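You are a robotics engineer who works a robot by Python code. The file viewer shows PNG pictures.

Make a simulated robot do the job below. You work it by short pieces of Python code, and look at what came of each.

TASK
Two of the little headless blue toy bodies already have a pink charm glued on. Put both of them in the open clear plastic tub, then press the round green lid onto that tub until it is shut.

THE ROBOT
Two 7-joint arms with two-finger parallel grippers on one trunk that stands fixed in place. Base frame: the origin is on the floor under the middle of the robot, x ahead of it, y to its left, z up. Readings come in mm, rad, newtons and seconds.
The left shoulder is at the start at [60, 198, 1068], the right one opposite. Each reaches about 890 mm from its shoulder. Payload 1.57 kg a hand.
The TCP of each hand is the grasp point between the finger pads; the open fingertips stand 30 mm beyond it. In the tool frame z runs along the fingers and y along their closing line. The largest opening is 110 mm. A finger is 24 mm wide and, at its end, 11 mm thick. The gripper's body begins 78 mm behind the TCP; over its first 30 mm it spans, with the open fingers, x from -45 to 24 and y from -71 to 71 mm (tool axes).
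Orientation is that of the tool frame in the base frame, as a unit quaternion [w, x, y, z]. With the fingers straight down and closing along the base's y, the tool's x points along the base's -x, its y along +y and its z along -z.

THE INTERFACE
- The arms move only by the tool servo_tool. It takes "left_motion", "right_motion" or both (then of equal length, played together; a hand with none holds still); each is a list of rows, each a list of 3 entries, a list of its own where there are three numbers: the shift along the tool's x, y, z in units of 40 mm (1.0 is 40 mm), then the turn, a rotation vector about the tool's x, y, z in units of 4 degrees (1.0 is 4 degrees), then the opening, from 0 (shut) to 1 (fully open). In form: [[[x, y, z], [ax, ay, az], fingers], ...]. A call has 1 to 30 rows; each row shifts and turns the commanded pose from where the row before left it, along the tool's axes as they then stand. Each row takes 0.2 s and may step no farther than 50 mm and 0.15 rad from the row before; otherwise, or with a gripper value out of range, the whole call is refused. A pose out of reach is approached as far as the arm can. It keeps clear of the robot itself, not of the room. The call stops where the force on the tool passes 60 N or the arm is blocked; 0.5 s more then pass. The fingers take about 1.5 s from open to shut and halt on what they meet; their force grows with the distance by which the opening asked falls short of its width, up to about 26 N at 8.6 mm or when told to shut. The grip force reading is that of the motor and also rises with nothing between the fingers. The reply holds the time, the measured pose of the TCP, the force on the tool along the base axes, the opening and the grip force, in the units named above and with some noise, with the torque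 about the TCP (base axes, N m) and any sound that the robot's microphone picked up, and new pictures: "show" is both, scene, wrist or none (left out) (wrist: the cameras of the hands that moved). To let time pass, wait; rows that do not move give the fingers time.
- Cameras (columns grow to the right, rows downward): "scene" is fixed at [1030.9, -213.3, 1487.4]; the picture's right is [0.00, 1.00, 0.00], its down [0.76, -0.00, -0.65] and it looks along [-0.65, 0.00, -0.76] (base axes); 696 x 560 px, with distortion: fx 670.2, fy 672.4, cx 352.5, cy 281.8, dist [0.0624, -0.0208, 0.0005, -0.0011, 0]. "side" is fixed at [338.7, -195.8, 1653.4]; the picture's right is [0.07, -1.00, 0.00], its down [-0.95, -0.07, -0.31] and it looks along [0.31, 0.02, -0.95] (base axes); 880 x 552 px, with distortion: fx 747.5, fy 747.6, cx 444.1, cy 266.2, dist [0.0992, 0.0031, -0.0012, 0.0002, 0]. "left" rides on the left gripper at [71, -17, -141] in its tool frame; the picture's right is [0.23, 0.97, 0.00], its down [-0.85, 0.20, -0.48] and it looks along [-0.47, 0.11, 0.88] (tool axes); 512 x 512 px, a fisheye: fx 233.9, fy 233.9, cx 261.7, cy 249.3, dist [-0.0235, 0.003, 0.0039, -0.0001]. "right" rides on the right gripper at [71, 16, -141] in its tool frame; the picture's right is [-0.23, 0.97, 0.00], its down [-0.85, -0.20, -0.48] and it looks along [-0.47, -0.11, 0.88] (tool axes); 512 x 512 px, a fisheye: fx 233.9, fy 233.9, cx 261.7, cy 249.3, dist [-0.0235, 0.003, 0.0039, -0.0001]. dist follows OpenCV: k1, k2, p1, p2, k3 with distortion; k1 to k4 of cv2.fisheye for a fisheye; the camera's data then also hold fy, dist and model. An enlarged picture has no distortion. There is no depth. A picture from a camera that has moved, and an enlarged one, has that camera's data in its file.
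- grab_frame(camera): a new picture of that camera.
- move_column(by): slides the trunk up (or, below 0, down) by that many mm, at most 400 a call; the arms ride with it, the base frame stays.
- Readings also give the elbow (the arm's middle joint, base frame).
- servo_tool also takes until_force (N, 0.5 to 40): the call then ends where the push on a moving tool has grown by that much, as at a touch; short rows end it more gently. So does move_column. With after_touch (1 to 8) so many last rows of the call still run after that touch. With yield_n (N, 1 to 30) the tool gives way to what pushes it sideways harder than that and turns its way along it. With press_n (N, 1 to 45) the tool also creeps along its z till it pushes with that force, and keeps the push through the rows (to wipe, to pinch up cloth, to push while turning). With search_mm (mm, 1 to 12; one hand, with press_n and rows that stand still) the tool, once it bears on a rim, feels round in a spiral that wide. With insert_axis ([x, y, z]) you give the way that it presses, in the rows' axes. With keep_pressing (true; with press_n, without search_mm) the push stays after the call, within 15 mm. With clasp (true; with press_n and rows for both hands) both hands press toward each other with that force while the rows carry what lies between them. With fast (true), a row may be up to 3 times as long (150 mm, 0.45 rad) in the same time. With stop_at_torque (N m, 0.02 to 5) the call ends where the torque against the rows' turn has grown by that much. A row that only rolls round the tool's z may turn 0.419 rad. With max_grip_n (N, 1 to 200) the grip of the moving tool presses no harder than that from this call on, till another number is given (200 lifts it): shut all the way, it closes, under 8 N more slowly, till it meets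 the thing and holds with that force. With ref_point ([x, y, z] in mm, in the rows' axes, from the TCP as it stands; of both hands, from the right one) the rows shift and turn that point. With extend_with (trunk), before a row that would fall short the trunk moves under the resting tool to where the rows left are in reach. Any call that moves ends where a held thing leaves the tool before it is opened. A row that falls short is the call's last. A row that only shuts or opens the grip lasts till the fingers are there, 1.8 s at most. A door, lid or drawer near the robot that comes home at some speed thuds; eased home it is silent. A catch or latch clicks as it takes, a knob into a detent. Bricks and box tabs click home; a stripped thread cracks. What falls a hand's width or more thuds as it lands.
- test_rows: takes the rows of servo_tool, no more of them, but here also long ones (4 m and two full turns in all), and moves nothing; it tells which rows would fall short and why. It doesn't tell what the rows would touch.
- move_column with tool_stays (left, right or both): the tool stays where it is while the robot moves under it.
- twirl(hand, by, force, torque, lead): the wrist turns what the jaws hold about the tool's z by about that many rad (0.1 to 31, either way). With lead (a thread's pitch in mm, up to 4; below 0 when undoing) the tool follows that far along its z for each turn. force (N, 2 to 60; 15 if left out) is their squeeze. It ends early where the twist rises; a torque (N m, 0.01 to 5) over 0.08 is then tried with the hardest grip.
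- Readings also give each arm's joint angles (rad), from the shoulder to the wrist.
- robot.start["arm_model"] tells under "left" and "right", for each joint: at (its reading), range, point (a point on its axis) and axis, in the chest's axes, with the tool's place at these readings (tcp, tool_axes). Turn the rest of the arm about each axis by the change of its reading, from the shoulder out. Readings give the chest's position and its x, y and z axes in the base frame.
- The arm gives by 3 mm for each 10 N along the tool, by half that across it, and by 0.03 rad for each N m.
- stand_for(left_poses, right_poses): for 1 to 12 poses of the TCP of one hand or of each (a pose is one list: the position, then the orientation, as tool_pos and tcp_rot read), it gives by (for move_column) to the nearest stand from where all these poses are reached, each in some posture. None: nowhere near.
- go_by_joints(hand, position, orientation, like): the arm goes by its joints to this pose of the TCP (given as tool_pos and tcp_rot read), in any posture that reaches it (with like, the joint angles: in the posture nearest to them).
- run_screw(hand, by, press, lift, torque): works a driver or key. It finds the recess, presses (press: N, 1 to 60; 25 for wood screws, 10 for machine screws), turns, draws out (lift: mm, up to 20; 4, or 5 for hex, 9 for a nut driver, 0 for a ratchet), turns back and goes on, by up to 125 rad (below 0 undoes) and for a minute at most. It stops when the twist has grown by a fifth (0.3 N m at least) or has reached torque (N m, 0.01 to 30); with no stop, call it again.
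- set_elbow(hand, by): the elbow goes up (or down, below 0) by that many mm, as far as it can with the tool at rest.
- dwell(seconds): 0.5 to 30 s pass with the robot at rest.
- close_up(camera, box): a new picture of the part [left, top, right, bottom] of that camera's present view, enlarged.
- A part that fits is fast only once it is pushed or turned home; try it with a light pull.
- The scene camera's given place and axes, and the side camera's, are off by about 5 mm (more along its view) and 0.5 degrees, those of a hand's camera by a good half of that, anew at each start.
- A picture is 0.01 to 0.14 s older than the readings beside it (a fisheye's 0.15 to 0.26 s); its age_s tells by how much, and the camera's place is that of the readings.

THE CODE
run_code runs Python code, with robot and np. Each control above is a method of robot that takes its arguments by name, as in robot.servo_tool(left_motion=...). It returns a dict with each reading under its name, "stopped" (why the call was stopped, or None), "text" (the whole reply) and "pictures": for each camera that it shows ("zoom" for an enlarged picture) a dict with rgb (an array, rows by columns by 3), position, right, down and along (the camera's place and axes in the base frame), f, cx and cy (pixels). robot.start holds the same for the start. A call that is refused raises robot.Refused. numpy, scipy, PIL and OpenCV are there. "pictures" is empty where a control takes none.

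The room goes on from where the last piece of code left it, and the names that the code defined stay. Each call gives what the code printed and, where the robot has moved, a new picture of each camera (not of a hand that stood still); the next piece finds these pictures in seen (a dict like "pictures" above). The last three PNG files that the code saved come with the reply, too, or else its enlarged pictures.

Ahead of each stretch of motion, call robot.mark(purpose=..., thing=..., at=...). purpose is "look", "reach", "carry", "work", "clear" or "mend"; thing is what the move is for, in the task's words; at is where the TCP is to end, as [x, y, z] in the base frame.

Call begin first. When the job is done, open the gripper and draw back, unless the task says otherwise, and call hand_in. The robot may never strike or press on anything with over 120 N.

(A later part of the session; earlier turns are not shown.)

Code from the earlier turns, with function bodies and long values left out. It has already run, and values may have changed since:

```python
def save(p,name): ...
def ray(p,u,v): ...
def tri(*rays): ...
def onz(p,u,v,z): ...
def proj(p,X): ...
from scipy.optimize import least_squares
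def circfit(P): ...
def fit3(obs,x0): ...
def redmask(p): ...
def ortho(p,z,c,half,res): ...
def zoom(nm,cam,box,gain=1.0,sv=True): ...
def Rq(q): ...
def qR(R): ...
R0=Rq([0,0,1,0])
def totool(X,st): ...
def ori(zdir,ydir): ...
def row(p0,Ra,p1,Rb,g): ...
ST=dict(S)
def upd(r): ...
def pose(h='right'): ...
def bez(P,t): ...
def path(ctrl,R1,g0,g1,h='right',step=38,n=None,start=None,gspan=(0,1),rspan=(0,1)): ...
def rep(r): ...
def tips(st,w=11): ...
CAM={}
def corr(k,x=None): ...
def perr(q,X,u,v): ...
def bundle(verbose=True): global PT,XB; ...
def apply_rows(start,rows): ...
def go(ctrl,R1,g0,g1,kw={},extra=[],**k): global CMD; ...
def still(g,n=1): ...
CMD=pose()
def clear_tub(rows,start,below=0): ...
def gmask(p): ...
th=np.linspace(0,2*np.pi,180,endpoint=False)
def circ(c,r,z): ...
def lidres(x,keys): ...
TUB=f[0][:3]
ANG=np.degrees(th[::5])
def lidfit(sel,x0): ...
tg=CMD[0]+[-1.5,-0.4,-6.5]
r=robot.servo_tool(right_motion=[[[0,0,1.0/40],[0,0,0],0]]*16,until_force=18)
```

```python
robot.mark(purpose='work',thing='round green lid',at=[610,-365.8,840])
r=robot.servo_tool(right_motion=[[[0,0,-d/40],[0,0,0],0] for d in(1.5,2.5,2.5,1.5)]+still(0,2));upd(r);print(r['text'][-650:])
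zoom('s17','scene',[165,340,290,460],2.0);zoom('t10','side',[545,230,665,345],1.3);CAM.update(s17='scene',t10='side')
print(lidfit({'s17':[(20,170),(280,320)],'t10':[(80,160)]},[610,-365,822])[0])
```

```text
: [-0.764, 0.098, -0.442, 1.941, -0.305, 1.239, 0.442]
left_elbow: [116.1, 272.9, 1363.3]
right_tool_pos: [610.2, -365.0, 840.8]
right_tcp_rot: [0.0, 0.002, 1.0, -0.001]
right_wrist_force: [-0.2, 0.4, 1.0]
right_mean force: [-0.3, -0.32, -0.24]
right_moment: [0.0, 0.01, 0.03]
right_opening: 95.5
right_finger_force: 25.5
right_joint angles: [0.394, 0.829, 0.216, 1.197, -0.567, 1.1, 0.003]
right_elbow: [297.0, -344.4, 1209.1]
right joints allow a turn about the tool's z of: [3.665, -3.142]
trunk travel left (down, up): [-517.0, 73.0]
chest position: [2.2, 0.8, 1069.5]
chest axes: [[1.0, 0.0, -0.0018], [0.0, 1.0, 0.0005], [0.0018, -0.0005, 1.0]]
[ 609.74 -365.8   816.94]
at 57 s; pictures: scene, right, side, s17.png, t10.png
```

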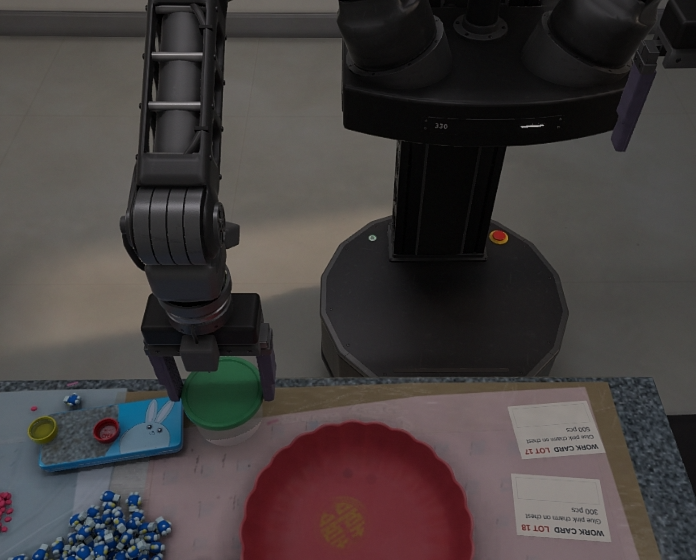

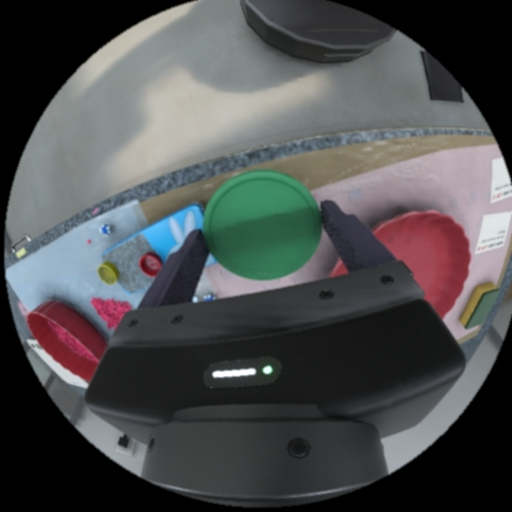

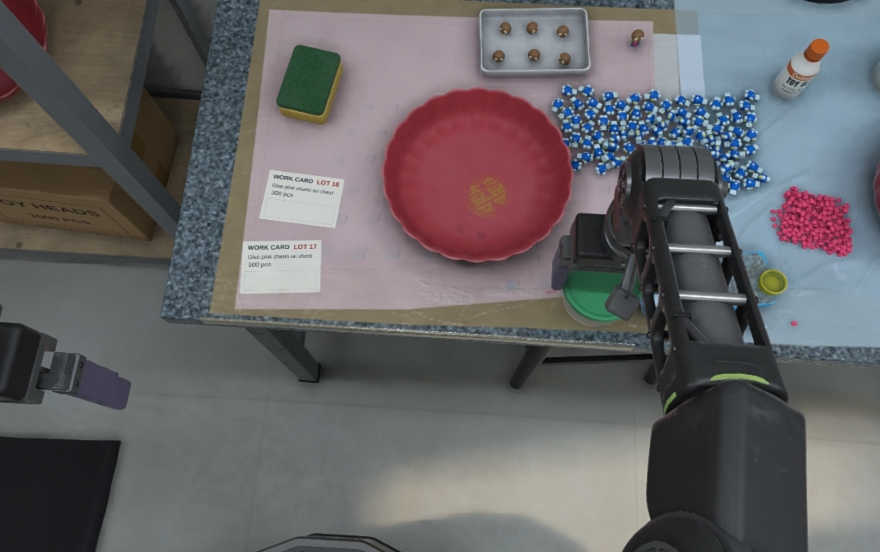

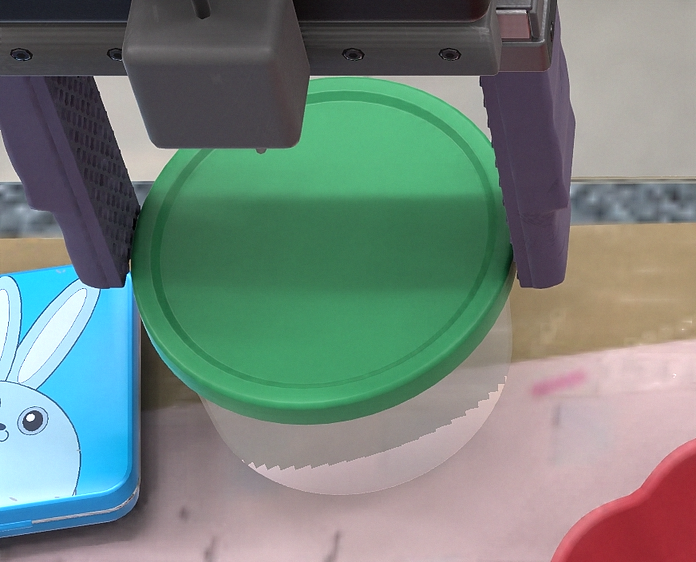

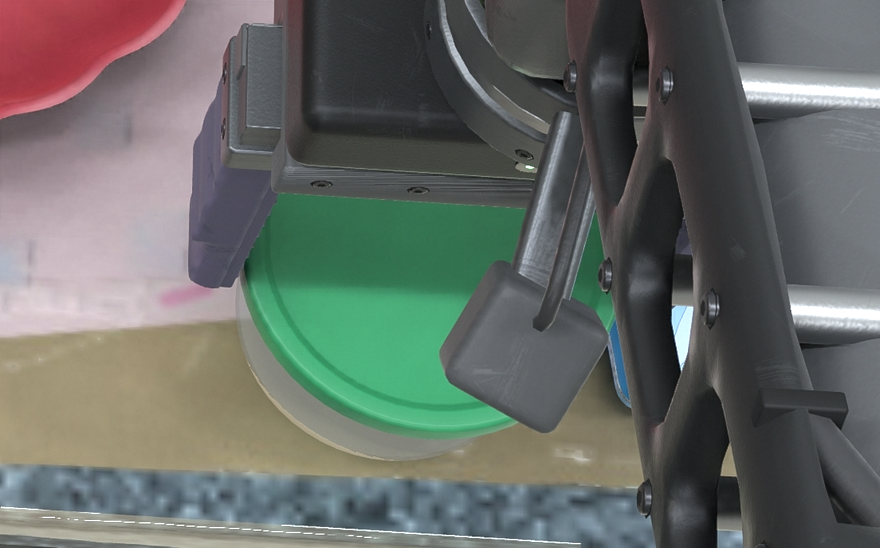

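```python
robot.mark(purpose='carry',thing='clear plastic tub with the green lid',at=[610,-365.6,833.5])
r=robot.servo_tool(right_motion=[[[0,0,d/40],[0,0,0],0] for d in(2,2.5,2,1,0.8)],until_force=5);rep(r)
if ST['right_tool_pos'][2]<835.5:
    end=np.array([520,-365,960.])
    robot.mark(purpose='clear',thing='round green lid',at=end.tolist())
    r=robot.servo_tool(right_motion=still(110,1));rep(r);print([l for l in r['text'].split('\n') if 'heard' in l])
    if ST['right_opening']>105:
        CMD=pose();p0=CMD[0]
        r=go([p0+[0,0,60],p0+[0,0,100],end],R0,110,110,n=10);print([l for l in r['text'].split('\n') if 'heard' in l])
zoom('s18','scene',[165,340,290,460],2.0);zoom('t11','side',[545,230,665,345],1.3);zoom('r19','right',[200,200,330,320],1.3);CAM.update(s18='scene',t11='side')
```

```text
{'stopped': None, 'clock': 58.6, 'right_tool_pos': [608.7, -365.4, 833.8], 'right_tcp_rot': [0.0, 0.002, 1.0, -0.001], 'right_wrist_force': [-0.6, 0.1, 1.6], 'right_moment': [0.02, -0.03, 0.04], 'right_opening': 95.5, 'right_finger_force': 25.6, 'right_joint angles': [0.398, 0.84, 0.211, 1.199, -0.569, 1.086, 0.003], 'chest position': [2.1, 0.9, 1069.5]}
{'stopped': None, 'clock': 59.4, 'right_tool_pos': [608.6, -366.3, 831.2], 'right_tcp_rot': [0.0, 0.002, 1.0, -0.001], 'right_wrist_force': [0.4, 0.4, 0.1], 'right_moment': [-0.02, -0.03, 0.05], 'right_opening': 109.7, 'right_finger_force': 0.0, 'right_joint angles': [0.4, 0.841, 0.211, 1.203, -0.569, 1.082, 0.005], 'chest position': [2.1, 0.8, 1069.5]}
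[]
{'stopped': None, 'clock': 61.7, 'right_tool_pos': [519.7, -363.7, 961.1], 'right_tcp_rot': [0.002, 0.0, 1.0, 0.0], 'right_wrist_force': [0.0, 0.4, 0.4], 'right_moment': [0.03, -0.05, 0.01], 'right_opening': 109.7, 'right_finger_force': 0.0, 'right_joint angles': [0.422, 0.377, 0.241, 1.578, -0.471, 1.159, -0.023], 'chest position': [1.4, 0.1, 1068.6]}
[]
at 62 s; pictures: scene, right, side, s18.png, t11.png, r19.png
```

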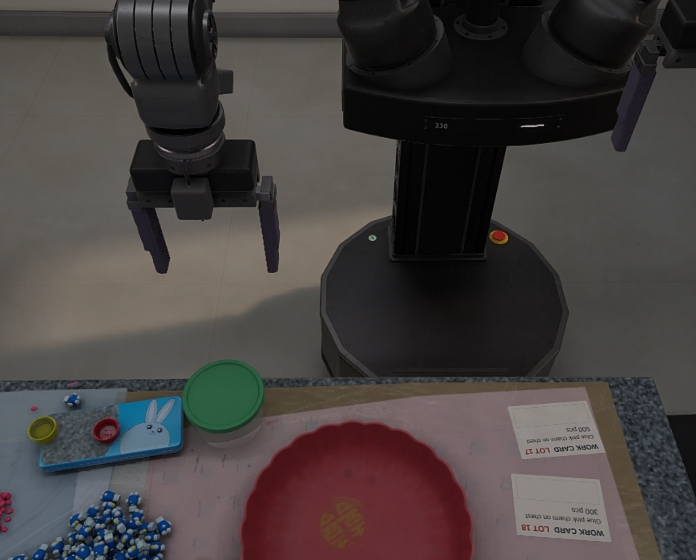

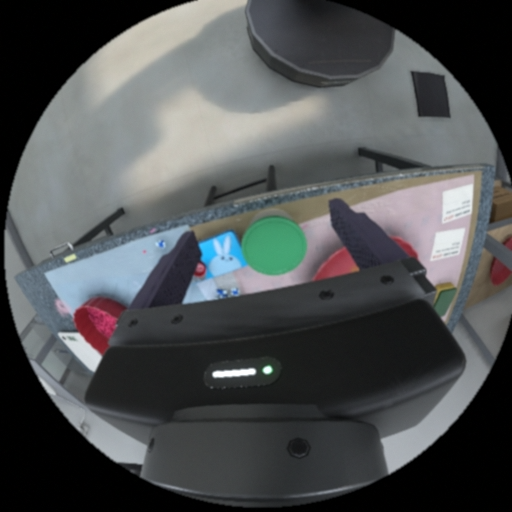

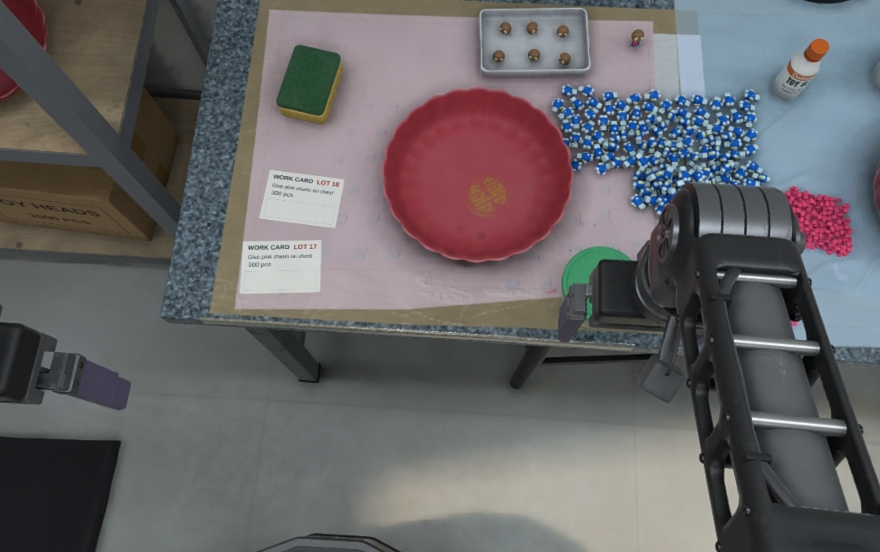

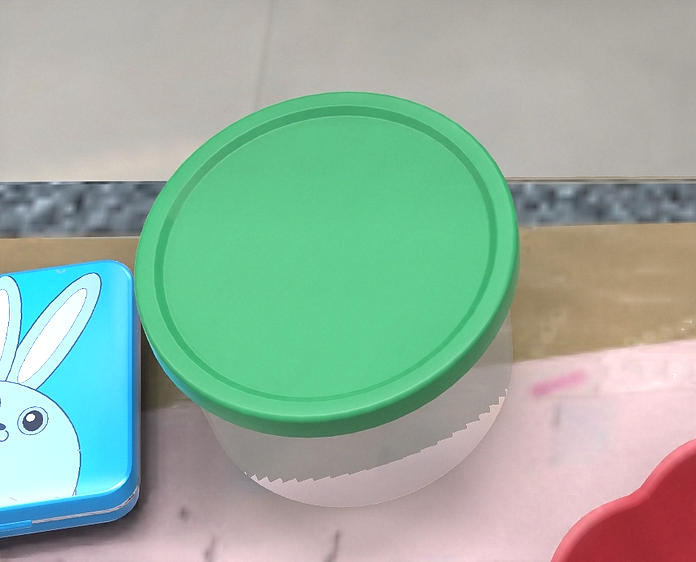

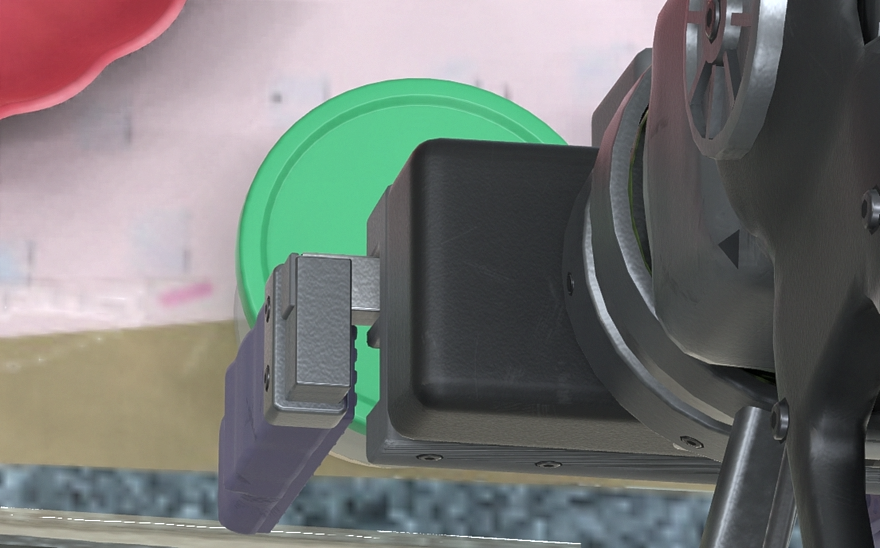

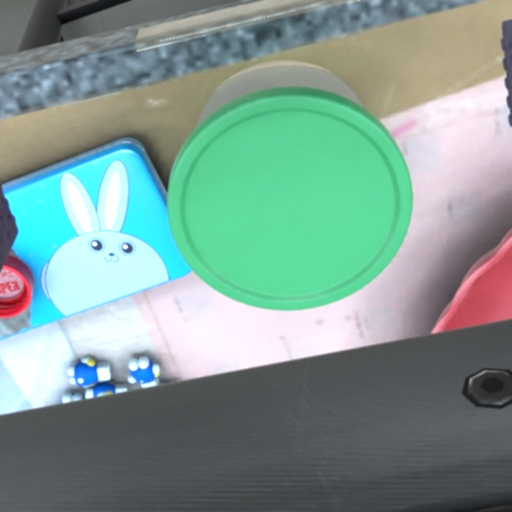

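Request:
hand_in()

```text
Handed in.
```

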